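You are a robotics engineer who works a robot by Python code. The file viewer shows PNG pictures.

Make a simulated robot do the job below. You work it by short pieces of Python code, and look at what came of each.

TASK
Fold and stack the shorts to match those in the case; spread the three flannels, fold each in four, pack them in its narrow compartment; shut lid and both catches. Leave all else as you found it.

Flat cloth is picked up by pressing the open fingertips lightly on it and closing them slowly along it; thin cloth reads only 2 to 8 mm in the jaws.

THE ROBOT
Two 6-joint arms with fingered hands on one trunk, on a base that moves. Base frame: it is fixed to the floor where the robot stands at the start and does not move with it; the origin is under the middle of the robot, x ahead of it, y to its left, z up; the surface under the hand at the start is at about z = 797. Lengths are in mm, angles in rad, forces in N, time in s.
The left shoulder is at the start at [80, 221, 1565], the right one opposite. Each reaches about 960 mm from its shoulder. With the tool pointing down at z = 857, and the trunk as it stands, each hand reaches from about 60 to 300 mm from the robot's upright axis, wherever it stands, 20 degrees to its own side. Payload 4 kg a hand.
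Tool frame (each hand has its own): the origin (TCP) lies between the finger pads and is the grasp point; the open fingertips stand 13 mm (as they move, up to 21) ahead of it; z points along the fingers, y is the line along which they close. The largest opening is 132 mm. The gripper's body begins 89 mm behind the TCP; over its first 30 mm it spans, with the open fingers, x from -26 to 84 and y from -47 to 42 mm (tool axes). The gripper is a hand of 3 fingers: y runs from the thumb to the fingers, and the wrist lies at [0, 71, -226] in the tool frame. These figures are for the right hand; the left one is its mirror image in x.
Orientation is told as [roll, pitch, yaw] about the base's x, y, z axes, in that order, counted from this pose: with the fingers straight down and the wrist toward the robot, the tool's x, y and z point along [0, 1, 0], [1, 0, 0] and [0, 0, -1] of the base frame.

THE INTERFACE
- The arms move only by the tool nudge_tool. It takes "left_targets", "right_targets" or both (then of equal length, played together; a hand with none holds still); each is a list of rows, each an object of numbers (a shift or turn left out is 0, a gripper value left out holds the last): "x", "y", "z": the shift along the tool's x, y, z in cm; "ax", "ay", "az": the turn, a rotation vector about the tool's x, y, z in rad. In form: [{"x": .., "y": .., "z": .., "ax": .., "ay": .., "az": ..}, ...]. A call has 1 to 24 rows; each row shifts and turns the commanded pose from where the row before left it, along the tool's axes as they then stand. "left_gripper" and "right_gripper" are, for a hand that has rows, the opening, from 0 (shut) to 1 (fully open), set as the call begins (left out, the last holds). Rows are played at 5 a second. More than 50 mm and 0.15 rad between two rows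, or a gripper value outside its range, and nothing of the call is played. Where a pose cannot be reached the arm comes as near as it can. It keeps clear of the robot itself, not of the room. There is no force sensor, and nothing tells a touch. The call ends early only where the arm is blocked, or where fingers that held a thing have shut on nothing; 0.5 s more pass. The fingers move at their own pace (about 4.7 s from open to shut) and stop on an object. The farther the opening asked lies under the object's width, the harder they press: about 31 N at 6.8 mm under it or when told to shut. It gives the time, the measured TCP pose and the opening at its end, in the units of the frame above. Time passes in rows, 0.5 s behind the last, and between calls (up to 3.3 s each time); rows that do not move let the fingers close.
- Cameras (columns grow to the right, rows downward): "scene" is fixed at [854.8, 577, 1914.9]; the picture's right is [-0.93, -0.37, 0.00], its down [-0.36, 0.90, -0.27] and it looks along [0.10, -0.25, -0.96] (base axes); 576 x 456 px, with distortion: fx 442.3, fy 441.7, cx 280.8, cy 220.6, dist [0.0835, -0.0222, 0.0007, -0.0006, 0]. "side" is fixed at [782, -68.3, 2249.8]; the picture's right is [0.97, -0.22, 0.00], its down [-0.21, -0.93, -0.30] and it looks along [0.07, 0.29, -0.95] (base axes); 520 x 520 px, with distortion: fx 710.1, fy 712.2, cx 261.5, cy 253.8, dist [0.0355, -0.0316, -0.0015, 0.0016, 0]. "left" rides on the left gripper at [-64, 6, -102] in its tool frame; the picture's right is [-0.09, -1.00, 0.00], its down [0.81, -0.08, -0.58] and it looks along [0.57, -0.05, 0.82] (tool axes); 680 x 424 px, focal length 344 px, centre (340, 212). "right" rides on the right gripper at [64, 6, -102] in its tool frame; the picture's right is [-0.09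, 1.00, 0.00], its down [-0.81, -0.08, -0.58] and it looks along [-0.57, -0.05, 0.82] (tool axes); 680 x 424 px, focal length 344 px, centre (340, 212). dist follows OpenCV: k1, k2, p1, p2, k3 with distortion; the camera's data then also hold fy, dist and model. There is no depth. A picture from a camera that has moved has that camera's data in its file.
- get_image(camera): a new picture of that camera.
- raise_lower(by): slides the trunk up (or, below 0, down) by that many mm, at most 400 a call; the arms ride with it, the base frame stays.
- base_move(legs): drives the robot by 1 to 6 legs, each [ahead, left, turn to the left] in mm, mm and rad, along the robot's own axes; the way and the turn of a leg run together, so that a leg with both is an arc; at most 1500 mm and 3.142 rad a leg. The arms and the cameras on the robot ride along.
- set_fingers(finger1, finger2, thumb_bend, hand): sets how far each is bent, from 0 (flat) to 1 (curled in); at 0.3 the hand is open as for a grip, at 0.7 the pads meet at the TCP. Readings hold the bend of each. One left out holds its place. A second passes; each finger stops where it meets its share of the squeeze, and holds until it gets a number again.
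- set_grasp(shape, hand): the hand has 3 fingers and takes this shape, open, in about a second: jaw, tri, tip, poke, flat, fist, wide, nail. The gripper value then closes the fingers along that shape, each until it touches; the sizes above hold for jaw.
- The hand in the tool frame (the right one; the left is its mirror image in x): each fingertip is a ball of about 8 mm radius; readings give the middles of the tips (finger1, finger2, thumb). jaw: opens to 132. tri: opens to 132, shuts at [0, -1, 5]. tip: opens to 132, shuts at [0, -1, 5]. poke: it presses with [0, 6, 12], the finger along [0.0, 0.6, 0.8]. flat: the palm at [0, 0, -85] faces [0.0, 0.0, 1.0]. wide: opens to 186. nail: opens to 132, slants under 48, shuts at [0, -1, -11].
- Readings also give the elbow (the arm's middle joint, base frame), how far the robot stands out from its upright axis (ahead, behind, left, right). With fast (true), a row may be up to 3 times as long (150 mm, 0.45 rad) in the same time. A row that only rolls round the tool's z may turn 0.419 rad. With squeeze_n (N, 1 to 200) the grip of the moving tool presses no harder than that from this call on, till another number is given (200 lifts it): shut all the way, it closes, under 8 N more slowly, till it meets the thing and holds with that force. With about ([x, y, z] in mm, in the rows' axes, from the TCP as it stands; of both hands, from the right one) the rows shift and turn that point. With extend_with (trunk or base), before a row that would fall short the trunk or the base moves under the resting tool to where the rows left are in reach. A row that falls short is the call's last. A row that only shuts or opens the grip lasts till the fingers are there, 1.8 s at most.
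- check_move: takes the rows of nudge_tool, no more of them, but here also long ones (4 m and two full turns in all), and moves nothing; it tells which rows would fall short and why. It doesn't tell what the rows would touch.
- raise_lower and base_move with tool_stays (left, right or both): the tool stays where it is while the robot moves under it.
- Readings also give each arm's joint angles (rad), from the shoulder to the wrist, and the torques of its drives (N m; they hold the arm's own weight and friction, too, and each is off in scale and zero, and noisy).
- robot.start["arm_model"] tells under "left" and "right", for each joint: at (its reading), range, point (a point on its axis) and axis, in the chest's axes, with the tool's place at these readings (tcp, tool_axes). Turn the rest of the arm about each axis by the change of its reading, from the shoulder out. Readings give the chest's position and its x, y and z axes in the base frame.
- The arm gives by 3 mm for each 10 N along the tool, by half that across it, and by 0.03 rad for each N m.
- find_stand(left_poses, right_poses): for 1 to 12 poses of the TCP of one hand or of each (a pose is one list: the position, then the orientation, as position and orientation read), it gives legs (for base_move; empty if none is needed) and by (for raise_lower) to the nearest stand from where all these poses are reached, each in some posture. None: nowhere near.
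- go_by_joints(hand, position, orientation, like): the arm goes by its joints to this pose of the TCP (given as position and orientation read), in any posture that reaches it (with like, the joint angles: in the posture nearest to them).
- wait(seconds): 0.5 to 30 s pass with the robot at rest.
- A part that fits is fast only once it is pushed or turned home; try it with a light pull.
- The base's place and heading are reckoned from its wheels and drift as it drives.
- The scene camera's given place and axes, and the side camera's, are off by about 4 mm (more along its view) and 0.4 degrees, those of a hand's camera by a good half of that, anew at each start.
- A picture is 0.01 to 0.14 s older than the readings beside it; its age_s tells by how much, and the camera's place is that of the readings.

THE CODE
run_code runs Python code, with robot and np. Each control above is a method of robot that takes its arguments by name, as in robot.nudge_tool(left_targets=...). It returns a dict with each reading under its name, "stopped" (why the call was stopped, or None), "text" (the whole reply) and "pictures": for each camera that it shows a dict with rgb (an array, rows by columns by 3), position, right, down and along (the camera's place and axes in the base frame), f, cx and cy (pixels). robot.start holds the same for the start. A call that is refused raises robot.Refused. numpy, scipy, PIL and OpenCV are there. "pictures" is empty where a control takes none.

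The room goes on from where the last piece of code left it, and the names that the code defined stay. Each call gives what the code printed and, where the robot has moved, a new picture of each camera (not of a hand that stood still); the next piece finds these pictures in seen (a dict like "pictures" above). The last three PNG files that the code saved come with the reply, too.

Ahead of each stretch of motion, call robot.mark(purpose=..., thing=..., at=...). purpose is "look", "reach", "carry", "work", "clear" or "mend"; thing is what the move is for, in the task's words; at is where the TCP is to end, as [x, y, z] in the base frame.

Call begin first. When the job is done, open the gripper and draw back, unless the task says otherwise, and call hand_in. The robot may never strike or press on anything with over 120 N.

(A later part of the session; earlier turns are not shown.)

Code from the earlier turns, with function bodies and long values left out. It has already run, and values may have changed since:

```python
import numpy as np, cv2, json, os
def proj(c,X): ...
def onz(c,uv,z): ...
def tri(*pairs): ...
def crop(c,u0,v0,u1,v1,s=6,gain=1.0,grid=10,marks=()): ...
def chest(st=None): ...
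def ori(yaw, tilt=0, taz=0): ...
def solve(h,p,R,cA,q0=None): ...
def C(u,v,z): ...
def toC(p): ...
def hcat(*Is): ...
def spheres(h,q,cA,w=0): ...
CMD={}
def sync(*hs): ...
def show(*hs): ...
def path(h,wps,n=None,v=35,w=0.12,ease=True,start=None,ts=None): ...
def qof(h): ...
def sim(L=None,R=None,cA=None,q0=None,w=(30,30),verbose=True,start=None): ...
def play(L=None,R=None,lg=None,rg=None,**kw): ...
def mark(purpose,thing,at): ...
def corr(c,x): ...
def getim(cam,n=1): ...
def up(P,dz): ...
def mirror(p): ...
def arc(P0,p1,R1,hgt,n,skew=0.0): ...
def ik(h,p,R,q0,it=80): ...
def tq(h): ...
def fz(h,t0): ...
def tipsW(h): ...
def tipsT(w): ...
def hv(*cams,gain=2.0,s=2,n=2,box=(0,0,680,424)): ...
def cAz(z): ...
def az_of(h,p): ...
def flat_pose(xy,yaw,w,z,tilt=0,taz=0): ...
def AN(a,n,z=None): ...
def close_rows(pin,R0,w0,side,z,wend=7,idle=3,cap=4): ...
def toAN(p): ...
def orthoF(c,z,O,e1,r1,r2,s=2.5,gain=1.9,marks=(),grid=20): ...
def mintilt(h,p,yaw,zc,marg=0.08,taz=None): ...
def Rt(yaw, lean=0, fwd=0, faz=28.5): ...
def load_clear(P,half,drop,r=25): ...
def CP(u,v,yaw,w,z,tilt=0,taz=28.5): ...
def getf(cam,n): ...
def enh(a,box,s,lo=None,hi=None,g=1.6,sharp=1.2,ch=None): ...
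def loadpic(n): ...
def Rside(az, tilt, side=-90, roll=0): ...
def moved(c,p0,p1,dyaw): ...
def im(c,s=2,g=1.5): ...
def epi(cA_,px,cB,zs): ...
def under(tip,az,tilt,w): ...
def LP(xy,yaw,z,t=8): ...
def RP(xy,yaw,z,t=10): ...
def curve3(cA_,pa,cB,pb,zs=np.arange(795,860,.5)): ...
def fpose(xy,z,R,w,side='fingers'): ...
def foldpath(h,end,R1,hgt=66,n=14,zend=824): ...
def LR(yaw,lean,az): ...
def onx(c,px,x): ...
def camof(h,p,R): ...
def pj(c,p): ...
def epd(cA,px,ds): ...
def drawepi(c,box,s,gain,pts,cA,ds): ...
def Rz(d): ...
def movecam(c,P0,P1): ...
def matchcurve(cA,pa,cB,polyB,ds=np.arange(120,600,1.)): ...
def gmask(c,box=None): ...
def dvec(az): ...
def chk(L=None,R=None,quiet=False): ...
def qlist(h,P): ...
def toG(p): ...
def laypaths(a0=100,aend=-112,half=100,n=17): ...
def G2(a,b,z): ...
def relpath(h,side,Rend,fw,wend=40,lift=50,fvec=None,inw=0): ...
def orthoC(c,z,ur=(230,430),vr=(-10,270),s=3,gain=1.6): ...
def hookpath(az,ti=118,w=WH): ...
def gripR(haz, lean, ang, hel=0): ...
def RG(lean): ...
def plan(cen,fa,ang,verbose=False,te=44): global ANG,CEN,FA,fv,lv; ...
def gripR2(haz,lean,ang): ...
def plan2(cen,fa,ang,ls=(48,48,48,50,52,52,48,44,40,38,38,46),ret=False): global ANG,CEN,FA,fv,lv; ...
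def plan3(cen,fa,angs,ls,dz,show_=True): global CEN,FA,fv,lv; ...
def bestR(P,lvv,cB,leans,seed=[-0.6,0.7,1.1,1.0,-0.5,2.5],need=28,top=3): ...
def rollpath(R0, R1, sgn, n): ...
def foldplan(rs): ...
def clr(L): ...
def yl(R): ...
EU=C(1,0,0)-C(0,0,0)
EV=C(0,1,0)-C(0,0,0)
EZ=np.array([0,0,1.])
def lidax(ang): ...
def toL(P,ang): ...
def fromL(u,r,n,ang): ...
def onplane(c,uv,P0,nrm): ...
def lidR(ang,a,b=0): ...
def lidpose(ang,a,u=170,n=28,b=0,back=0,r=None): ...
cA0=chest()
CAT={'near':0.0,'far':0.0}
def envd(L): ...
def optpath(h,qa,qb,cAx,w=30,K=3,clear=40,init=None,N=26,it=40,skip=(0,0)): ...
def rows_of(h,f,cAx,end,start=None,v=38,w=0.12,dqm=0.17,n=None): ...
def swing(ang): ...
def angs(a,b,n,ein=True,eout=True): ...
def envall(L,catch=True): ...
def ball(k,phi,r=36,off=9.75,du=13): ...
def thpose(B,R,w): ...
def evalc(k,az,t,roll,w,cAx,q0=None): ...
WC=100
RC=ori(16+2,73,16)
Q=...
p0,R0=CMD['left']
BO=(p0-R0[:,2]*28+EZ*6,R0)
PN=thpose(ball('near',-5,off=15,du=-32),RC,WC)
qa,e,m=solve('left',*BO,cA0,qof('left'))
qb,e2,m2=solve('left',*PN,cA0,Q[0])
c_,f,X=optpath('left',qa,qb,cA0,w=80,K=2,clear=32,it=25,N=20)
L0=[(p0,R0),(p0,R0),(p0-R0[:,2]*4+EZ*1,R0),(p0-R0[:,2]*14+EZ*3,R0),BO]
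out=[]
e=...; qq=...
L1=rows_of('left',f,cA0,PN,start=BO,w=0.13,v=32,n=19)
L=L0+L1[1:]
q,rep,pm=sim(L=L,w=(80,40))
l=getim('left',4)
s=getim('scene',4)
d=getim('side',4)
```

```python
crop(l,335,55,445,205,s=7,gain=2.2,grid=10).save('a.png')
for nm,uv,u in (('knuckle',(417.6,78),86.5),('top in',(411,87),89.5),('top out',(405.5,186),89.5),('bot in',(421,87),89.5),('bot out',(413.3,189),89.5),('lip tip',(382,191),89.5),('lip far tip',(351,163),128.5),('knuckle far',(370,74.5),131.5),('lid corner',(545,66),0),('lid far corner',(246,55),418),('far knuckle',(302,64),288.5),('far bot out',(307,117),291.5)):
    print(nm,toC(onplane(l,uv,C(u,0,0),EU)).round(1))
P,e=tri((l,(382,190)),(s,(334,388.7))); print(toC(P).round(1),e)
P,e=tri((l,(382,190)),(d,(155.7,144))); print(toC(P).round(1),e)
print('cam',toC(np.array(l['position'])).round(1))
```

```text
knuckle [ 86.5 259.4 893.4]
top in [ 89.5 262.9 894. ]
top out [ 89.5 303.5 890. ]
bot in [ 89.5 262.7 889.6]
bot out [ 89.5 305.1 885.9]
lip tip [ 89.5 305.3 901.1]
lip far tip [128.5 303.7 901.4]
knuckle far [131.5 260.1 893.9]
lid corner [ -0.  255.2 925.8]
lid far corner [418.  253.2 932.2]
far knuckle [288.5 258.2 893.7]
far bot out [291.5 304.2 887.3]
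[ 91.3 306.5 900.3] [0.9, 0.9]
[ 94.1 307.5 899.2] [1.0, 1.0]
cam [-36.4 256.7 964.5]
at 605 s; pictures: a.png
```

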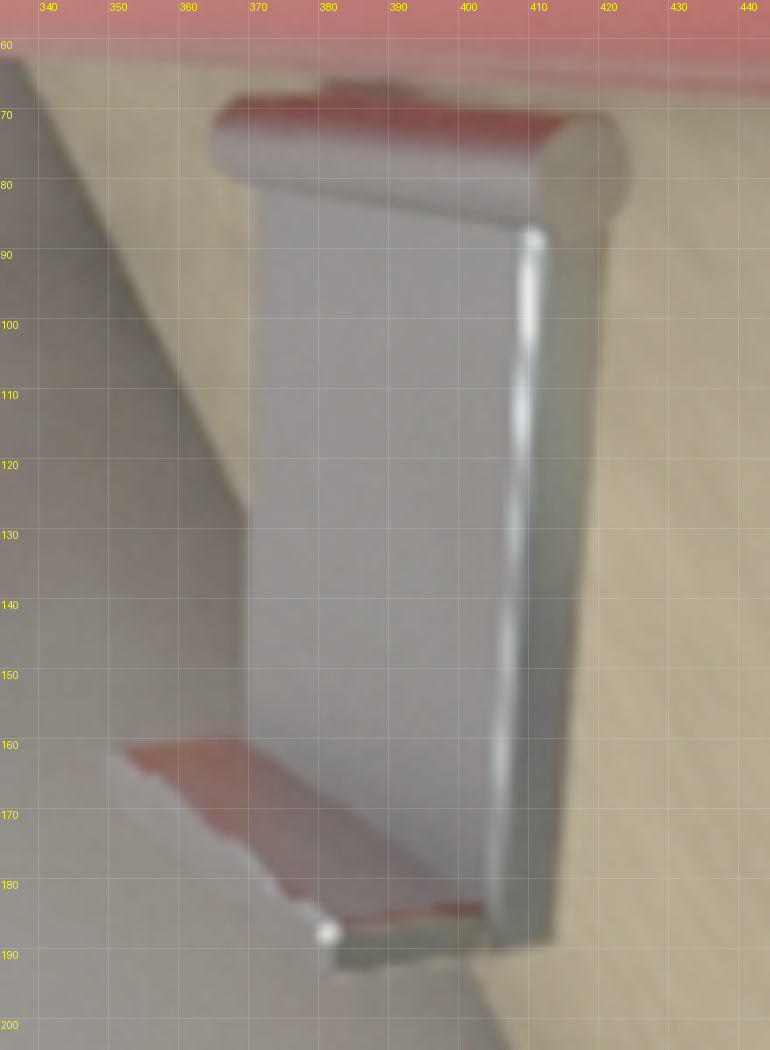

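```python
T=tipsW('left')
for c_,nm in ((l,'left'),(s,'scene'),(d,'side')): print(nm,[np.round(proj(c_,t),1).tolist() for t in T])
from PIL import Image, ImageDraw
def circ(c,box,sc,pts,rad=8,gain=2.0):
    im=crop(c,*box,s=sc,gain=gain,grid=0); dr=ImageDraw.Draw(im); o=np.array(c['position'],float)
    for P in pts:
        ax=(P-o)/np.linalg.norm(P-o); e1=np.cross(ax,[0.3,0.2,1]); e1/=np.linalg.norm(e1); e2=np.cross(ax,e1)
        for a in np.linspace(0,6.28,40):
            uv=np.array(proj(c,P+rad*(np.cos(a)*e1+np.sin(a)*e2))).ravel(); x=(uv[0]-box[0]+.5)*sc; y=(uv[1]-box[1]+.5)*sc
            dr.ellipse([x-1.2,y-1.2,x+1.2,y+1.2],fill=(255,255,0))
    return im
hcat(circ(l,(455,155,555,255),7,T),circ(l,(125,100,225,240),7,T)).save('a.png')
hcat(circ(s,(322,368,352,405),20,T[:2],gain=1.3),circ(d,(135,113,170,172),14,T,gain=1.6)).save('b.png')
```

```text
left [[167.9, 137.4], [177.5, 197.9], [496.8, 197.4]]
scene [[337.7, 378.8], [336.9, 392.0], [347.2, 380.7]]
side [[156.0, 136.0], [150.7, 126.3], [147.3, 164.2]]
at 605 s; pictures: a.png, b.png
```

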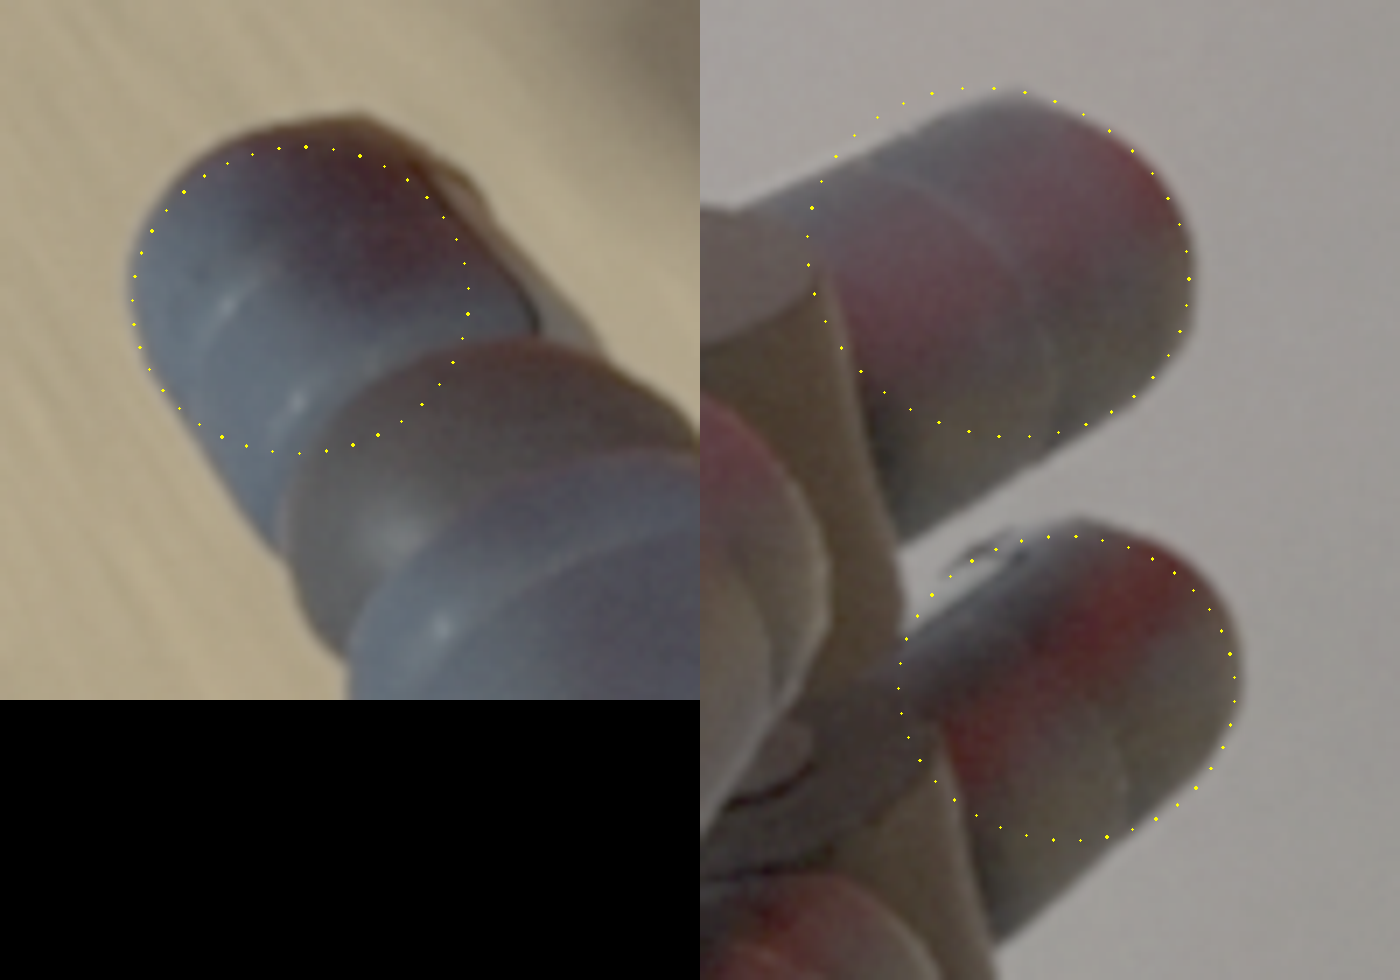

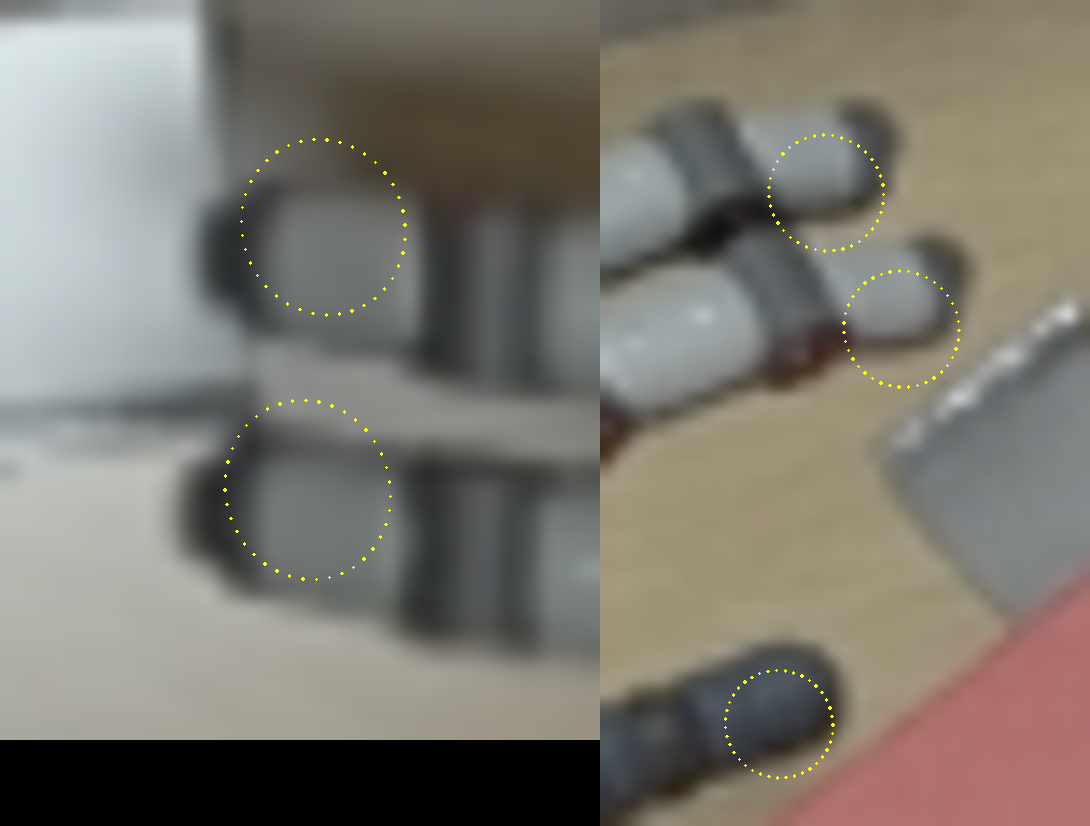

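```python
sync()
HC=np.array([259.6,893.3]); CU={'near':(87,126),'far':(289,328)}
TH=np.array([0.1,-58.8,4.6])
def tp(k,ph,off=10.2,du=14,r=35,R=None):
    R=RC if R is None else R
    return ball(k,ph,r=r,off=off,du=du)-R@TH,R
W=[tp('near',-5,off=17,du=-12),tp('near',-5,off=16,du=6),tp('near',-5,off=12.5,du=13)]+[tp('near',a) for a in (5,20,35,50,62,70)]
L=path('left',W,n=14)
print([toC(p+R@TH).round(0).tolist() for p,R in L])
sim(L=L,w=(100,40))
assert chk(L=L)
mark('work','near catch',tp('near',90)[0])
r=play(L=L); show('left'); print([toC(t).round(1) for t in tipsW('left')])
l=getim('left',4); crop(l,240,0,680,330,s=3,gain=1.8,grid=20).save('a.png')
s=getim('scene',4); d=getim('side',4)
hcat(crop(s,290,330,400,430,s=7,gain=1.2,grid=10),crop(d,110,105,220,205,s=7,gain=1.5,grid=10)).save('b.png')
```

```text
[[60.0, 297.0, 871.0], [66.0, 295.0, 872.0], [73.0, 293.0, 873.0], [81.0, 293.0, 874.0], [89.0, 293.0, 874.0], [97.0, 293.0, 875.0], [100.0, 294.0, 880.0], [101.0, 296.0, 888.0], [101.0, 296.0, 896.0], [101.0, 294.0, 904.0], [101.0, 292.0, 911.0], [101.0, 287.0, 917.0], [101.0, 283.0, 921.0], [101.0, 281.0, 923.0]]
left n 14 {'err': 0.0, 'marg': 0.221, 'env': (-9, 'plate_near', 7), 'dq': 0.024, 'step': 8.117, 'rot': 0.001, 'sing': 1.558} q [ 1.57  0.36  1.72  0.42 -1.67 -0.65]
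arm gap (294, 0)
left [750.9 614.  979.7] err [-0.3  0.6 -0.5] [0.    0.    0.004] w 100.1 tips [[-12.3, 56.8, 5.1], [11.6, 57.9, 5.2], [0.1, -58.8, 4.6]] q [1.571, 0.358, 0.0, 1.723, 0.422, -1.662, -0.653] tq [-0.7, 15.68, -0.68, 8.89, 0.96, 0.57, 0.02]
t 607.9 stopped None chest [162.9, -23.4, 1318.6] base [159.4, -23.3, -0.486]
[array([ 132.9,  266.3, 1032.9]), array([ 138.1,  289.6, 1033.1]), array([101.1, 281.8, 922.2])]
at 608 s; pictures: scene, left, side, a.png, b.png
```

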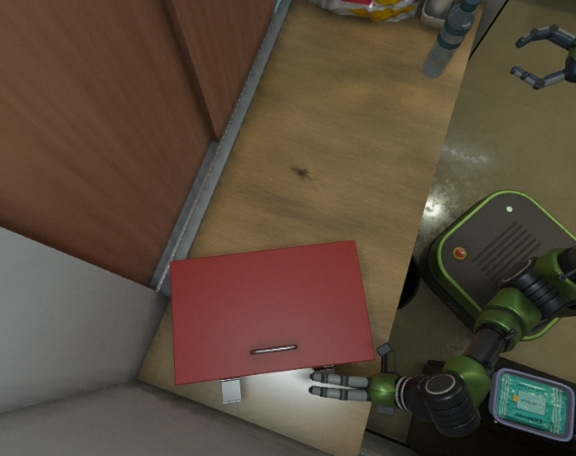

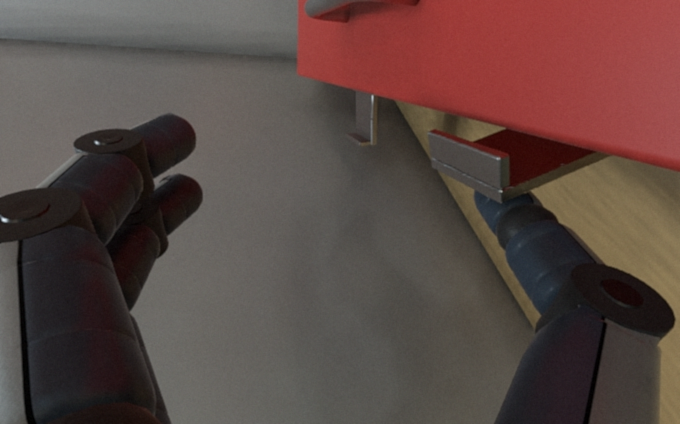

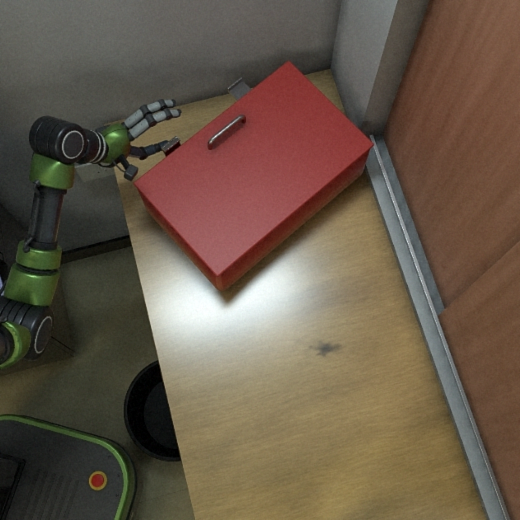

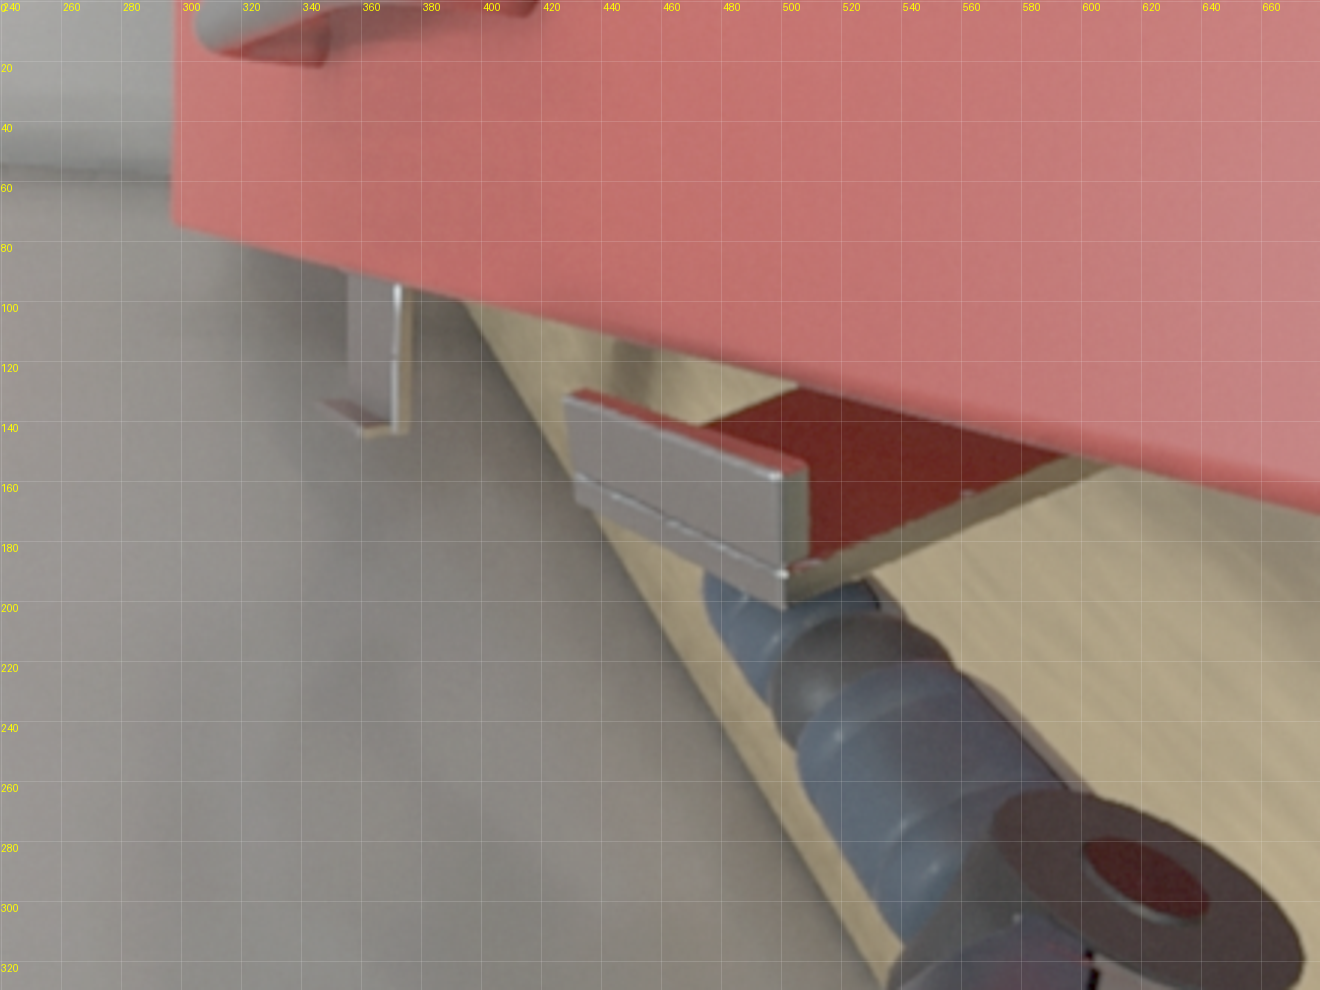

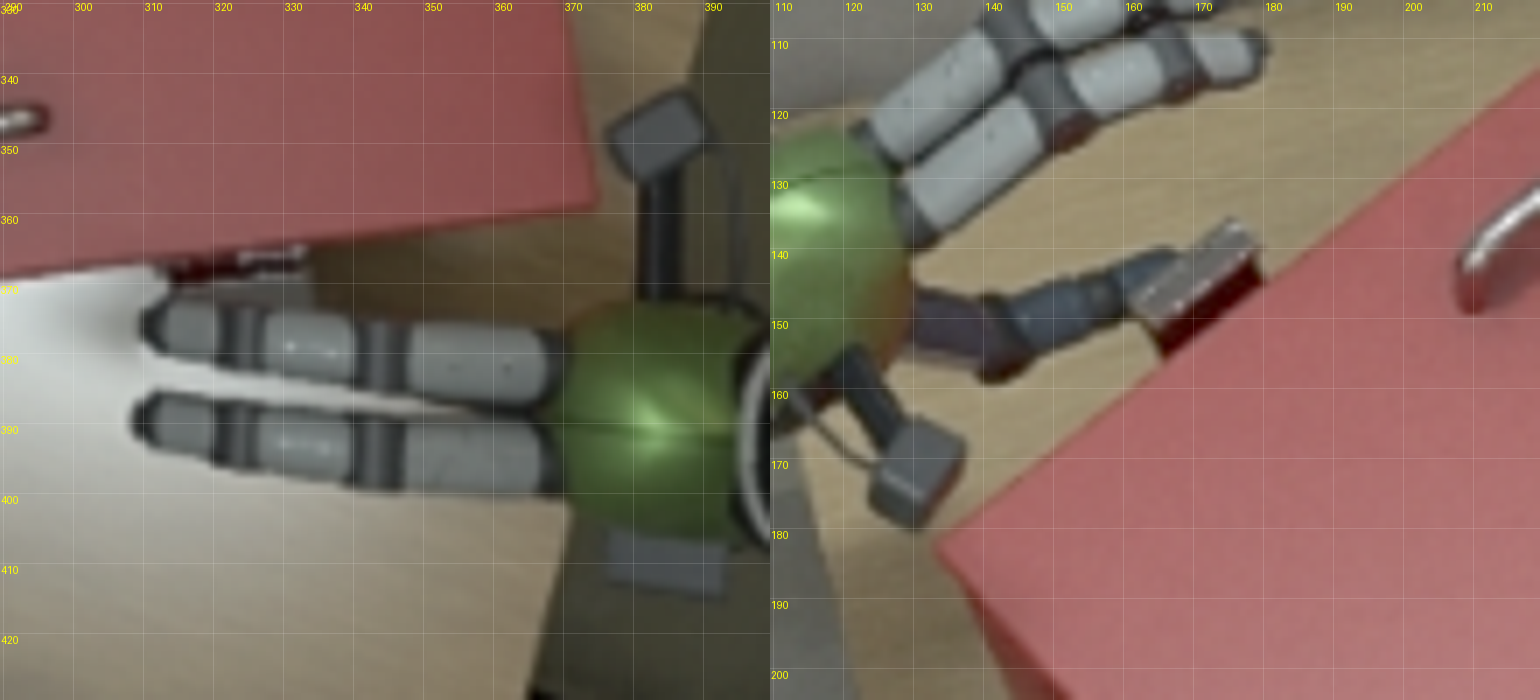

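```python
for nm,uv in (('lip tip low',(508.5,154.5)),('lip tip top',(499.5,158)),('plate top outer',(501.5,202)),('plate outer low',(612,155)),('plate inner low',(597,151.5)),('lip root',(509,185))):
    print(nm,toC(onplane(l,uv,C(87.5,0,0),EU)).round(1))
for uv in ((297,75),(440,111.5),(560,141),(680,170.5)): print('lid edge', toC(onz(l,uv,934)).round(1))
P,e=tri((l,(297,75)),(s,(174.2,385.2))); print(toC(P).round(1),e)
```

```text
lip tip low [ 87.5 262.  935.6]
lip tip top [ 87.5 263.  938.6]
plate top outer [ 87.5 277.3 933.4]
plate outer low [ 87.5 262.9 891.3]
plate inner low [ 87.5 261.6 899. ]
lip root [ 87.5 271.7 932.3]
lid edge [406.2 254.4 934. ]
lid edge [128.3 255.1 934. ]
lid edge [ 73.7 255.  934. ]
lid edge [ 47.3 254.9 934. ]
[420.9 256.  931. ] [1.2, 1.2]
at 608 s; pictures: none, as the robot has not moved
```

```python
W=[tp('near',77),tp('near',84),tp('near',90,r=34.5),tp('near',90,off=8.6,r=34.5)]
L=[W[0],W[1],W[2],W[3],W[3]]
assert chk(L=L)
mark('work','near catch',L[-1][0])
r=play(L=L); show('left'); print([toC(t).round(1) for t in tipsW('left')])
l=getim('left',4); crop(l,400,110,680,300,s=5,gain=1.8,grid=20).save('a.png')
s=getim('scene',4); d=getim('side',4)
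hcat(crop(s,290,330,400,430,s=7,gain=1.2,grid=10),crop(d,110,105,220,205,s=7,gain=1.5,grid=10)).save('b.png')
```

```text
left [756.7 604.1 984.8] err [-0.6  2.1 -0.5] [0.002 0.001 0.004] w 99.7 tips [[-12.3, 56.8, 5.1], [11.6, 57.9, 5.2], [0.1, -58.8, 4.6]] q [1.55, 0.347, 0.0, 1.754, 0.412, -1.672, -0.628] tq [-1.94, 14.75, -0.66, 8.49, 1.26, 0.38, -0.16]
t 609.0 stopped None chest [162.6, -22.9, 1318.6] base [159.3, -23.3, -0.486]
[array([ 133.3,  254.7, 1038. ]), array([ 138.5,  278.1, 1038.3]), array([101.4, 270.4, 927.3])]
at 609 s; pictures: scene, left, side, a.png, b.png
```

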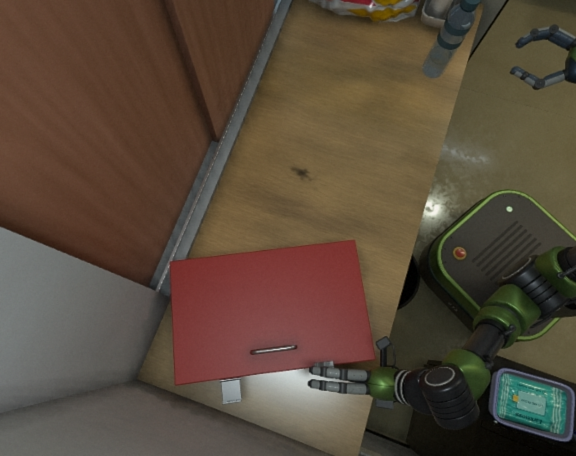

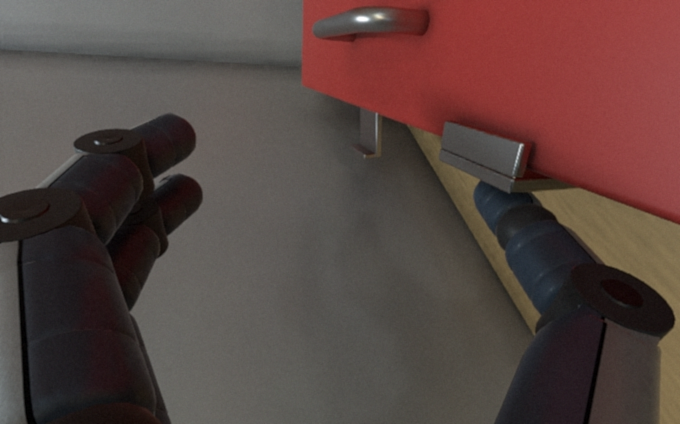

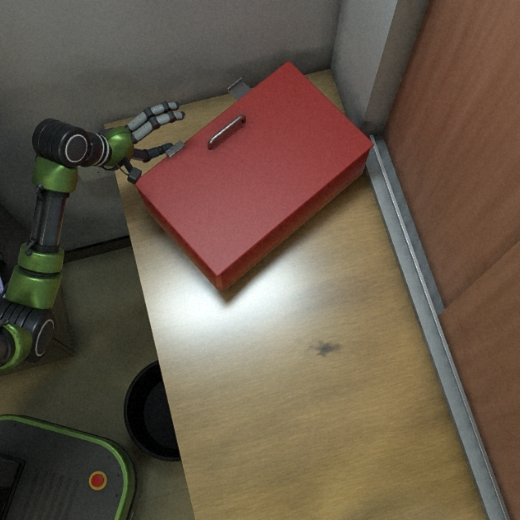

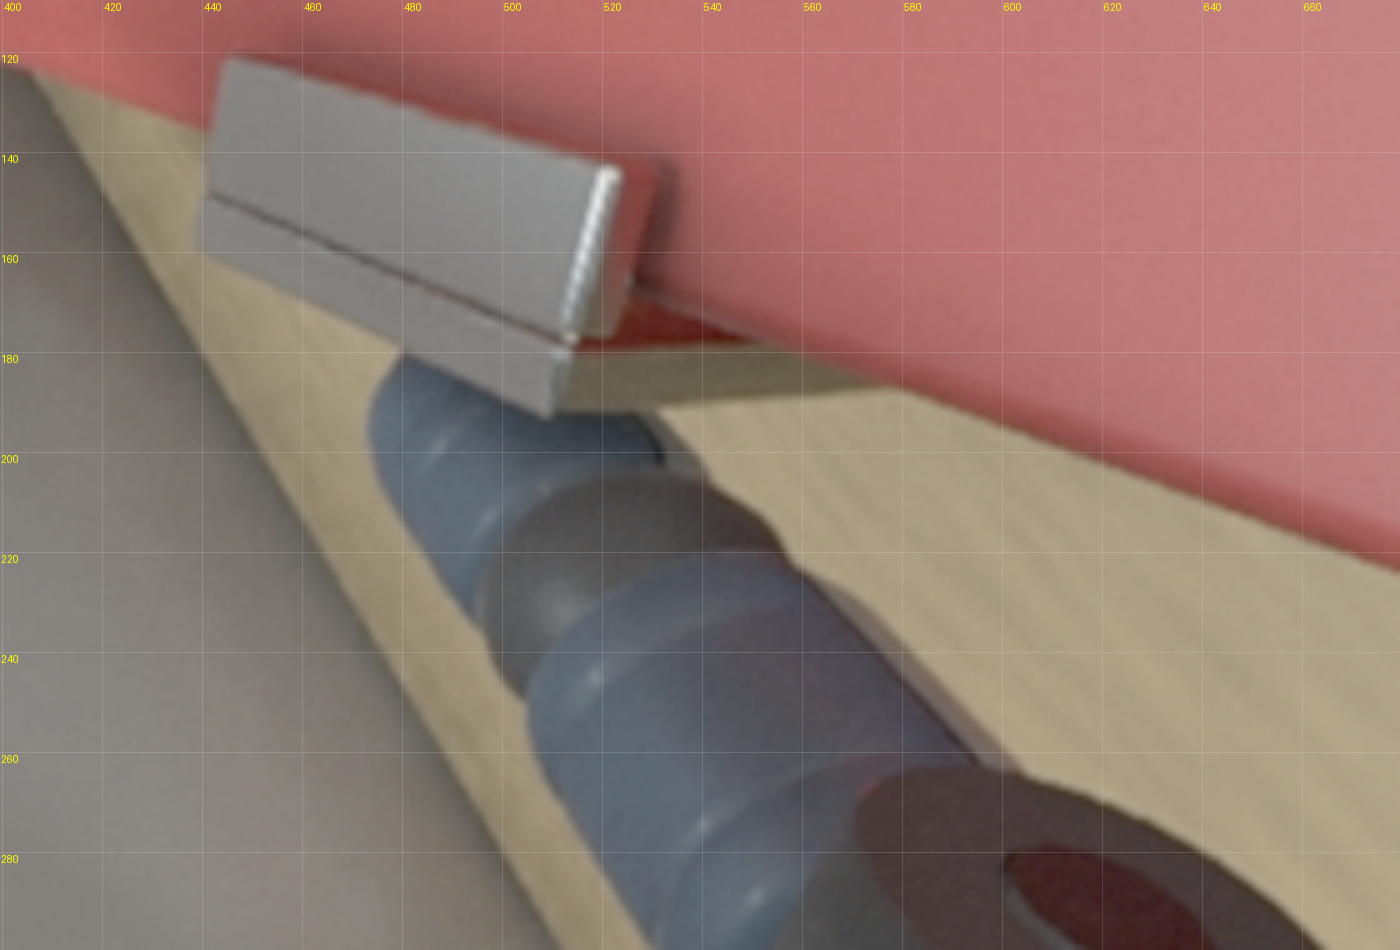

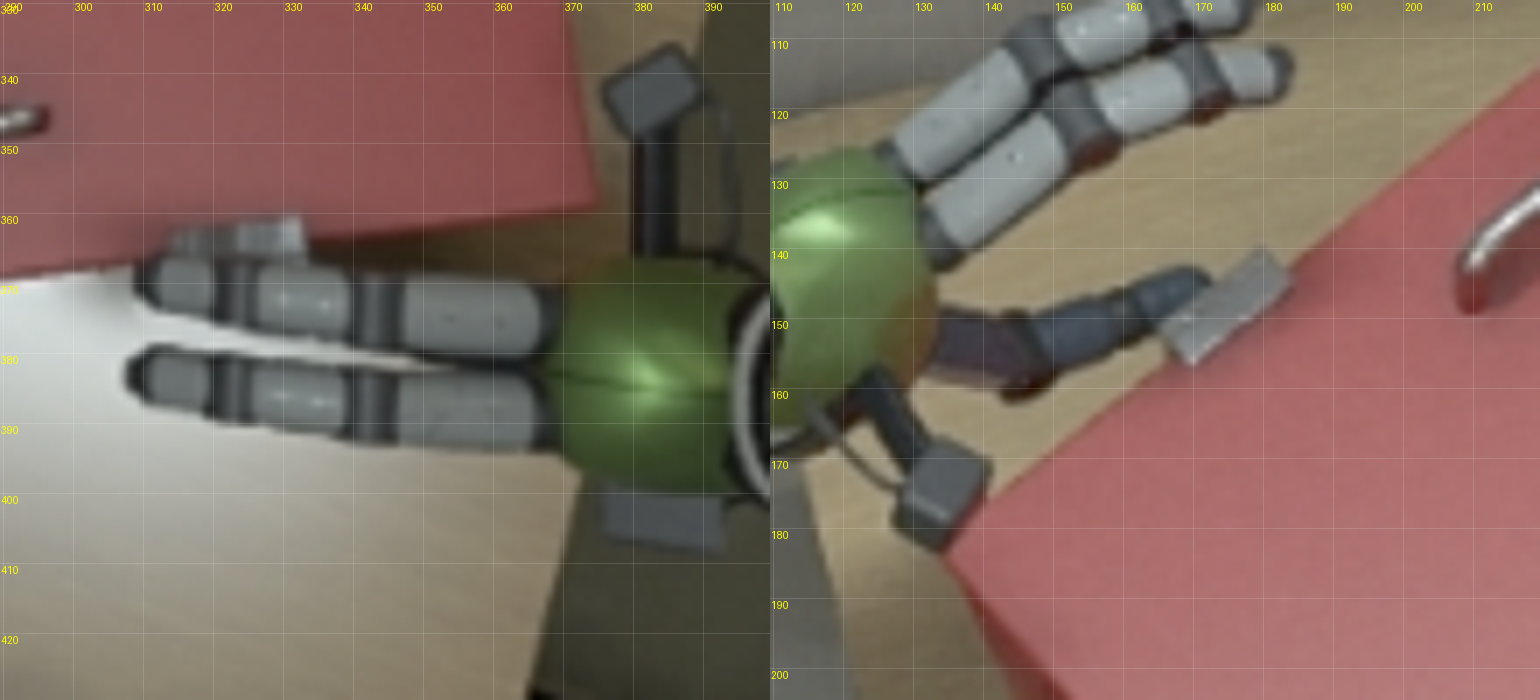

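```python
def cm(l,u,pts):
    out={}
    for nm,uv in pts: out[nm]=toC(onplane(l,uv,C(u,0,0),EU))[1:]; print(nm,out[nm].round(1))
    return out
o=cm(l,87.5,(('outer top',(510,192.3)),('outer low',(578,187.2)),('inner top',(514,180)),('inner low',(556,178.8)),('lip tip top',(523.5,143)),('lip tip low',(531.5,141.5)),('lip root low',(521.5,177))))
dv=o['outer top']-o['outer low']; print('angle',np.degrees(np.arctan2(dv[1],dv[0])))
for uv in ((405,123),(440,135.5),(600,194.5),(680,223.5)): print('lid edge', toC(onz(l,uv,932)).round(1))
print(toC(onplane(l,(439,159.5),C(0,262.3,0),EV)).round(1),toC(onplane(l,(510,192.3),C(0,262.3,0),EV)).round(1))
```

```text
outer top [262.8 936.6]
outer low [262.6 907.6]
inner top [258.8 936.3]
inner low [259.1 918.9]
lip tip top [247.3 936.5]
lip tip low [246.9 933.7]
lip root low [257.9 933.6]
angle 89.55205180219127
lid edge [167.9 254.9 932. ]
lid edge [136.1 254.9 932. ]
lid edge [ 64.4 255.2 932. ]
lid edge [ 47.2 255.2 932. ]
[124.9 262.3 938.3] [ 86.2 262.3 937.9]
at 609 s; pictures: none, as the robot has not moved
```

```python
a_=tp('near',90,off=6.4,r=34.5)
L=[a_,a_,tp('near',90,off=11,r=34.5),tp('near',90,off=20,r=34.5,du=16),tp('near',90,off=27,r=34.5,du=22)]
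assert chk(L=L)
mark('work','near catch',a_[0])
r=play(L=L); show('left'); print([toC(t).round(1) for t in tipsW('left')])
l=getim('left',4); crop(l,400,60,680,250,s=5,gain=1.8,grid=20).save('a.png')
crop(l,290,50,440,180,s=8,gain=2.2,grid=10).save('b.png')
```

```text
left [756.1 621.8 984.8] err [ 0.5 -0.2 -0.5] [-0.001 -0.002 -0.   ] w 99.7 tips [[-12.3, 56.8, 5.1], [11.6, 57.9, 5.2], [0.1, -58.8, 4.6]] q [1.571, 0.387, 0.0, 1.693, 0.424, -1.662, -0.653] tq [-0.06, 16.75, -0.63, 8.58, 0.64, 0.76, -0.02]
t 610.6 stopped None chest [162.9, -23.4, 1318.6] base [159.4, -23.3, -0.486]
[array([ 141. ,  270.7, 1038.1]), array([ 146.4,  294. , 1038.3]), array([109.5, 286.1, 927.2])]
at 611 s; pictures: scene, left, side, a.png, b.png
```

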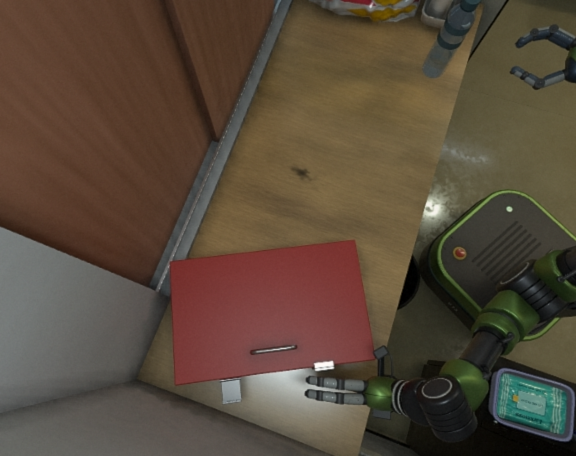

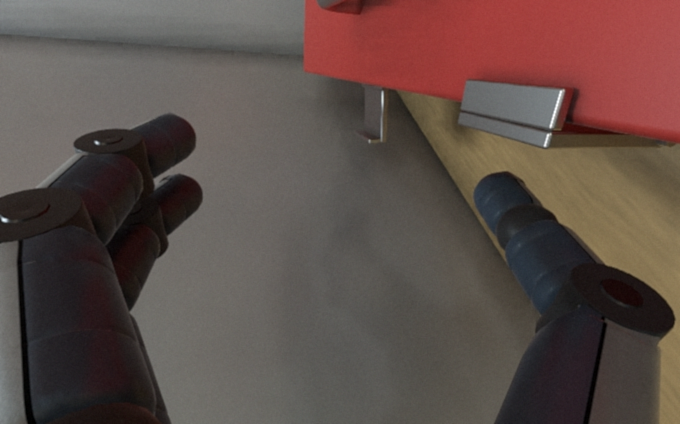

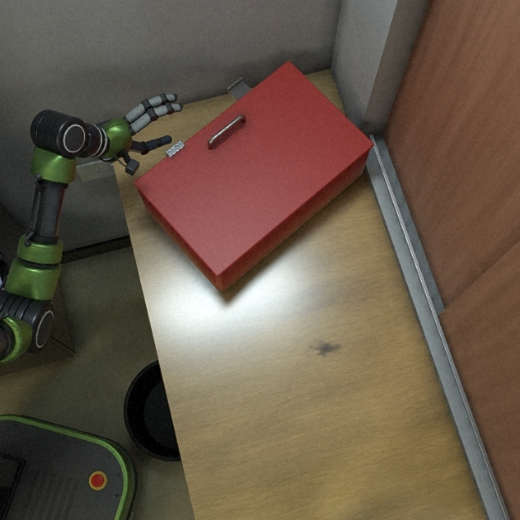

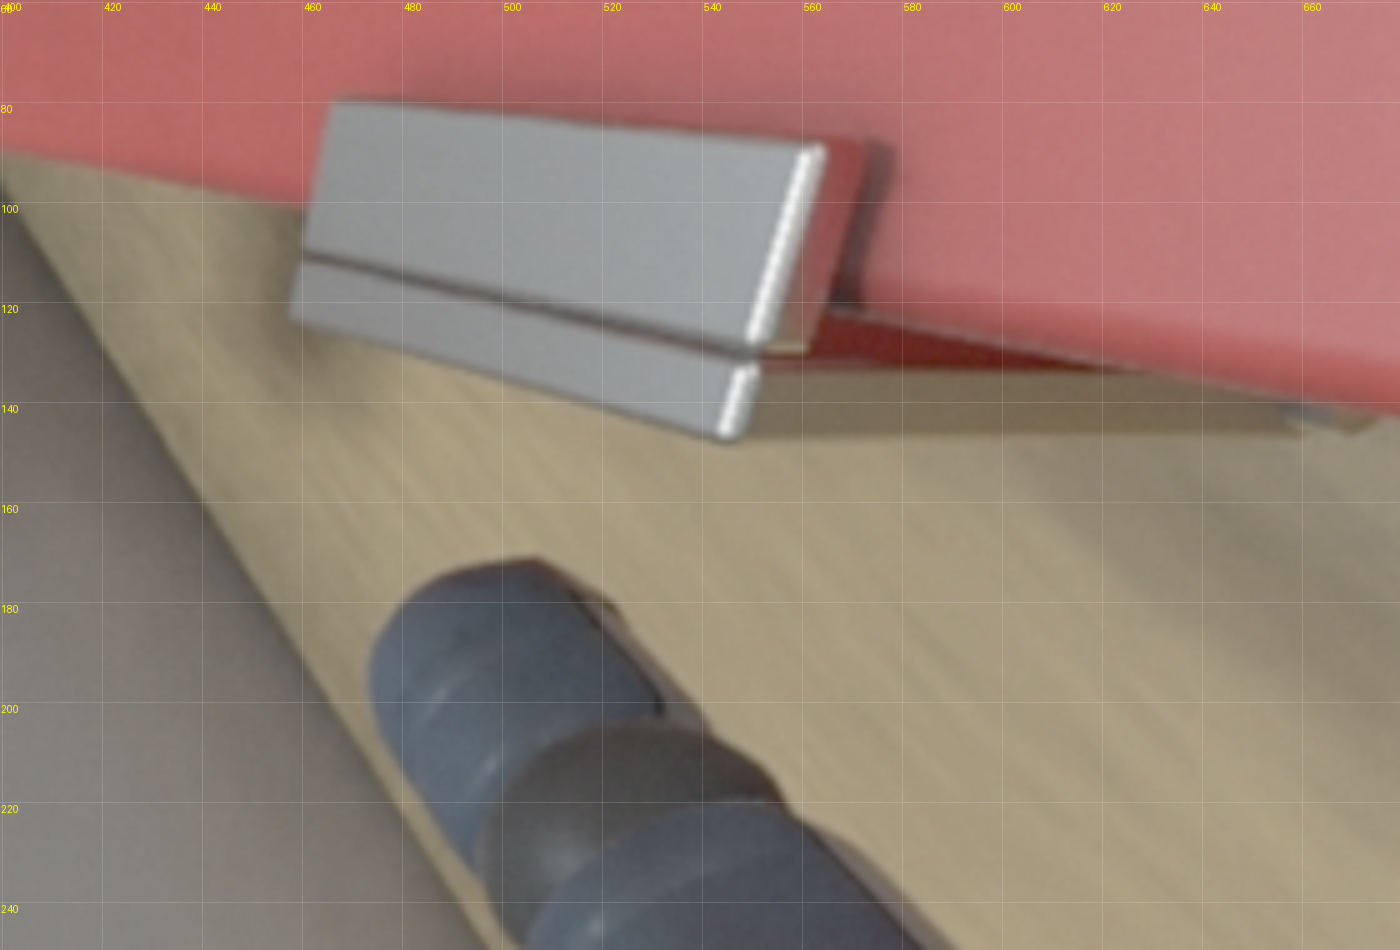

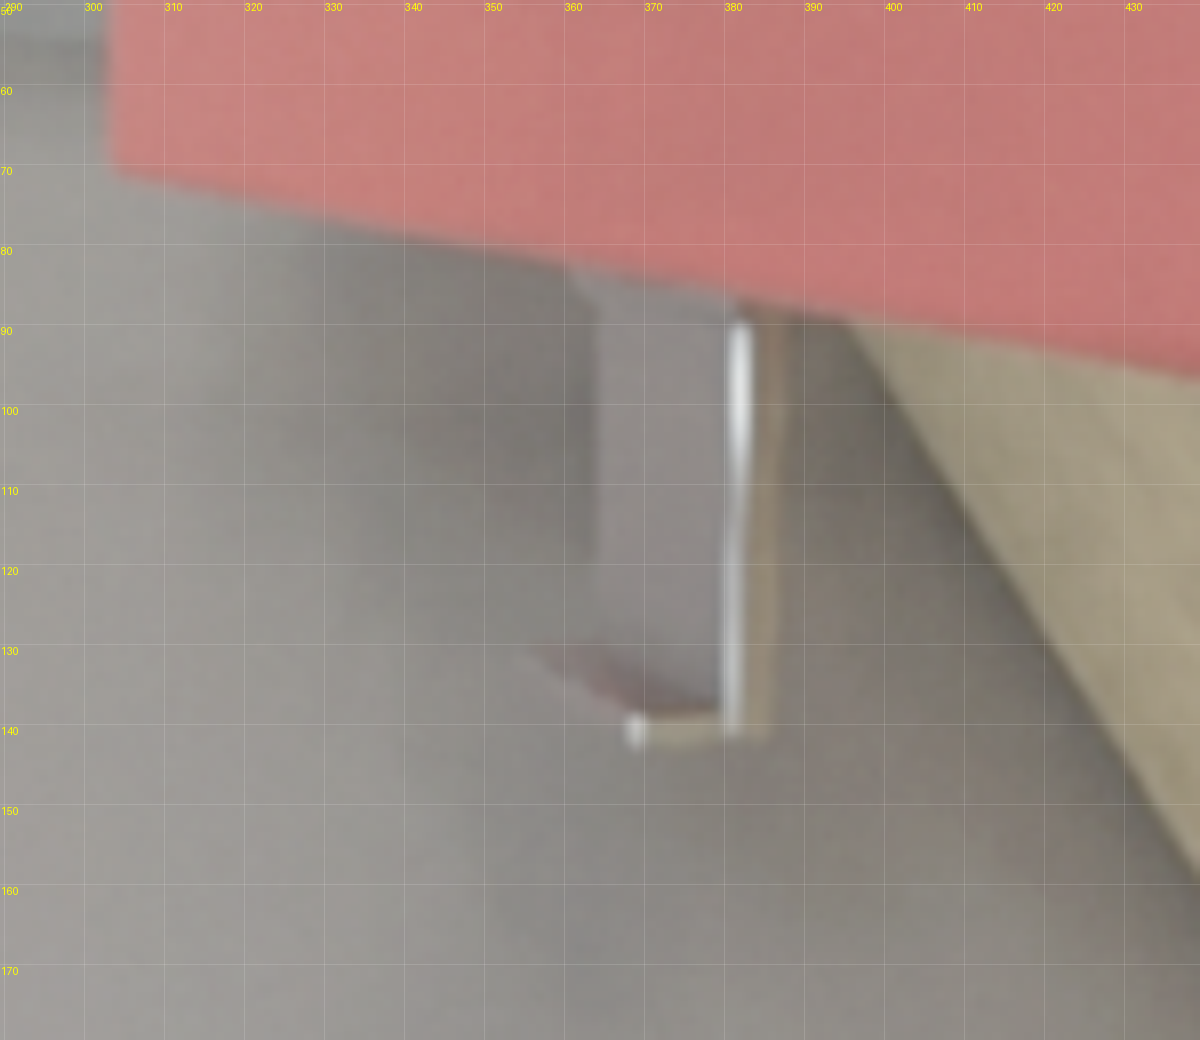

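```python
o=cm(l,86.5,(('outer top',(547,147.3)),('outer low',(655,146.3)),('lip tip top',(564,88)),('lip root top',(551,129))))
dv=o['outer top']-o['outer low']; print('angle',np.degrees(np.arctan2(dv[1],dv[0])))
o=cm(l,289,(('bot out',(386,142.3)),('bot in',(388,90)),('lip tip',(368,142))))
CAT['near']=90.
def envall_h(L):
    o=_envall0(L); return o
PF=tp('far',-5,off=17,du=-26)
W=[(C(170,291,915)-RC@TH,RC),(C(230,293,885)-RC@TH,RC),PF]
LA=path('left',W,n=9)
W=[tp('far',-5,off=16.5,du=-8),tp('far',-5,off=15.5,du=6),tp('far',-5,off=12.5,du=13)]+[tp('far',a) for a in (5,20,35,50,62,70,77,84)]+[tp('far',90,r=34.5)]
LB=path('left',W,n=15,start=PF)
qq=qof('left'); out=[]
CAT['far']=None
for i,(p,R) in enumerate(LA+LB):
    qq,e,m=solve('left',p,R,chest(),qq); o=envall(spheres('left',qq,chest(),100)); out.append((round(qq[2],2),round(e,3),{k:round(v.min()) for k,v in o.items() if v.min()<22}))
for x in out: print(x)
print(chk(L=LA+LB))
```

```text
outer top [262.2 937.6]
outer low [262.3 893.3]
lip tip top [247.  937.9]
lip root top [257.3 938.1]
angle 90.08215898031932
bot out [305.2 885.2]
bot in [261.9 888.9]
lip tip [304.9 902.3]
(np.float64(1.66), 0.0, {'case': 19, 'plate_near': 17, 'lip_near': 21})
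(np.float64(1.59), 0.0, {'case': 21, 'plate_near': 20})
(np.float64(1.5), 0.0, {})
(np.float64(1.41), 0.0, {})
(np.float64(1.3), 0.0, {})
(np.float64(1.18), 0.0, {})
(np.float64(1.05), 0.0, {'handle': 21, 'lip_near': 21})
(np.float64(0.95), 0.0, {'case': 20, 'handle': 13})
(np.float64(0.89), 0.0, {'case': 18, 'handle': 12})
(np.float64(0.87), 0.0, {'case': 18, 'handle': 12})
(np.float64(0.82), 0.0, {'case': 18, 'handle': 12})
(np.float64(0.76), 0.0, {'case': 19, 'handle': 12})
(np.float64(0.69), 0.0, {'case': 19, 'handle': 12})
(np.float64(0.61), 0.0, {'case': 20, 'handle': 12})
(np.float64(0.54), 0.0, {'handle': 13, 'leftwall': 19})
(np.float64(0.56), 0.0, {'handle': 18, 'leftwall': 17})
(np.float64(0.59), 0.0, {'leftwall': 16})
(np.float64(0.63), 0.0, {'leftwall': 17})
(np.float64(0.67), 0.0, {'leftwall': 19})
(np.float64(0.71), 0.0, {'case': 21})
(np.float64(0.75), 0.0, {'case': 16})
(np.float64(0.79), 0.0, {'case': 9})
(np.float64(0.82), 0.0, {'case': 4})
(np.float64(0.83), 0.0, {'case': 2})
True
at 611 s; pictures: scene, side
```

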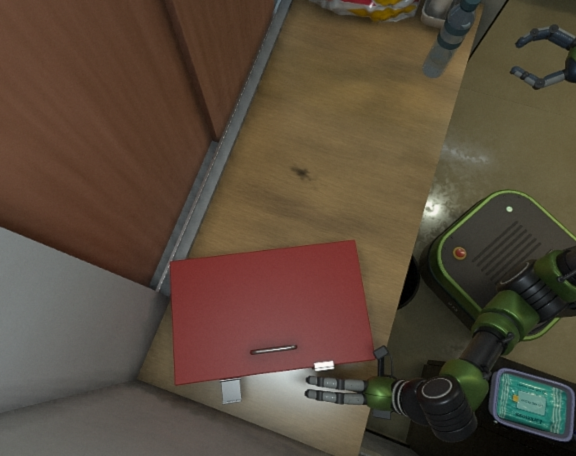

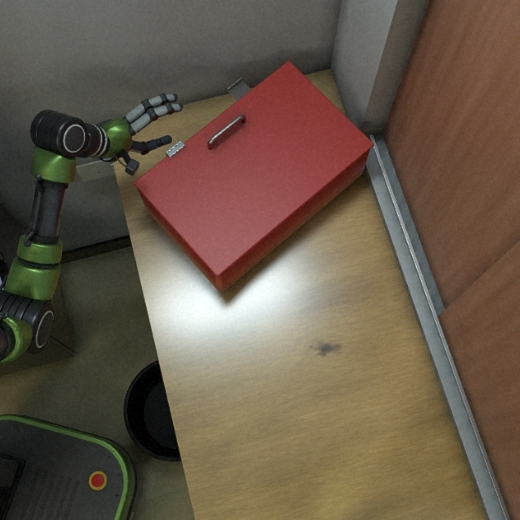

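```python
mark('reach','far catch',PF[0])
r=play(L=LA); show('left'); print([toC(t).round(1) for t in tipsW('left')])
l=getim('left',4); crop(l,0,0,680,424,s=2,gain=1.8,grid=40).save('a.png')
crop(l,345,50,465,215,s=6,gain=2.2,grid=10).save('c.png')
s=getim('scene',4); d=getim('side',4)
hcat(crop(s,205,330,335,430,s=6,gain=1.2,grid=10),crop(d,150,55,280,165,s=6,gain=1.5,grid=10)).save('b.png')
```

```text
left [887.9 701.2 929.9] err [-0.   0.2 -1. ] [-0.001 -0.     0.002] w 99.7 tips [[-12.3, 56.8, 5.1], [11.6, 57.9, 5.2], [0.1, -58.8, 4.6]] q [1.445, 0.761, 0.0, 0.897, 0.393, -1.225, -0.709] tq [-0.65, 22.86, -0.9, 9.05, 0.64, 0.77, 0.01]
t 612.9 stopped None chest [163.4, -23.0, 1318.6] base [159.4, -23.3, -0.486]
[array([294.9, 277.7, 983.1]), array([300.2, 301. , 983.3]), array([263. , 293.1, 872.4])]
at 613 s; pictures: scene, left, side, a.png, c.png, b.png
```

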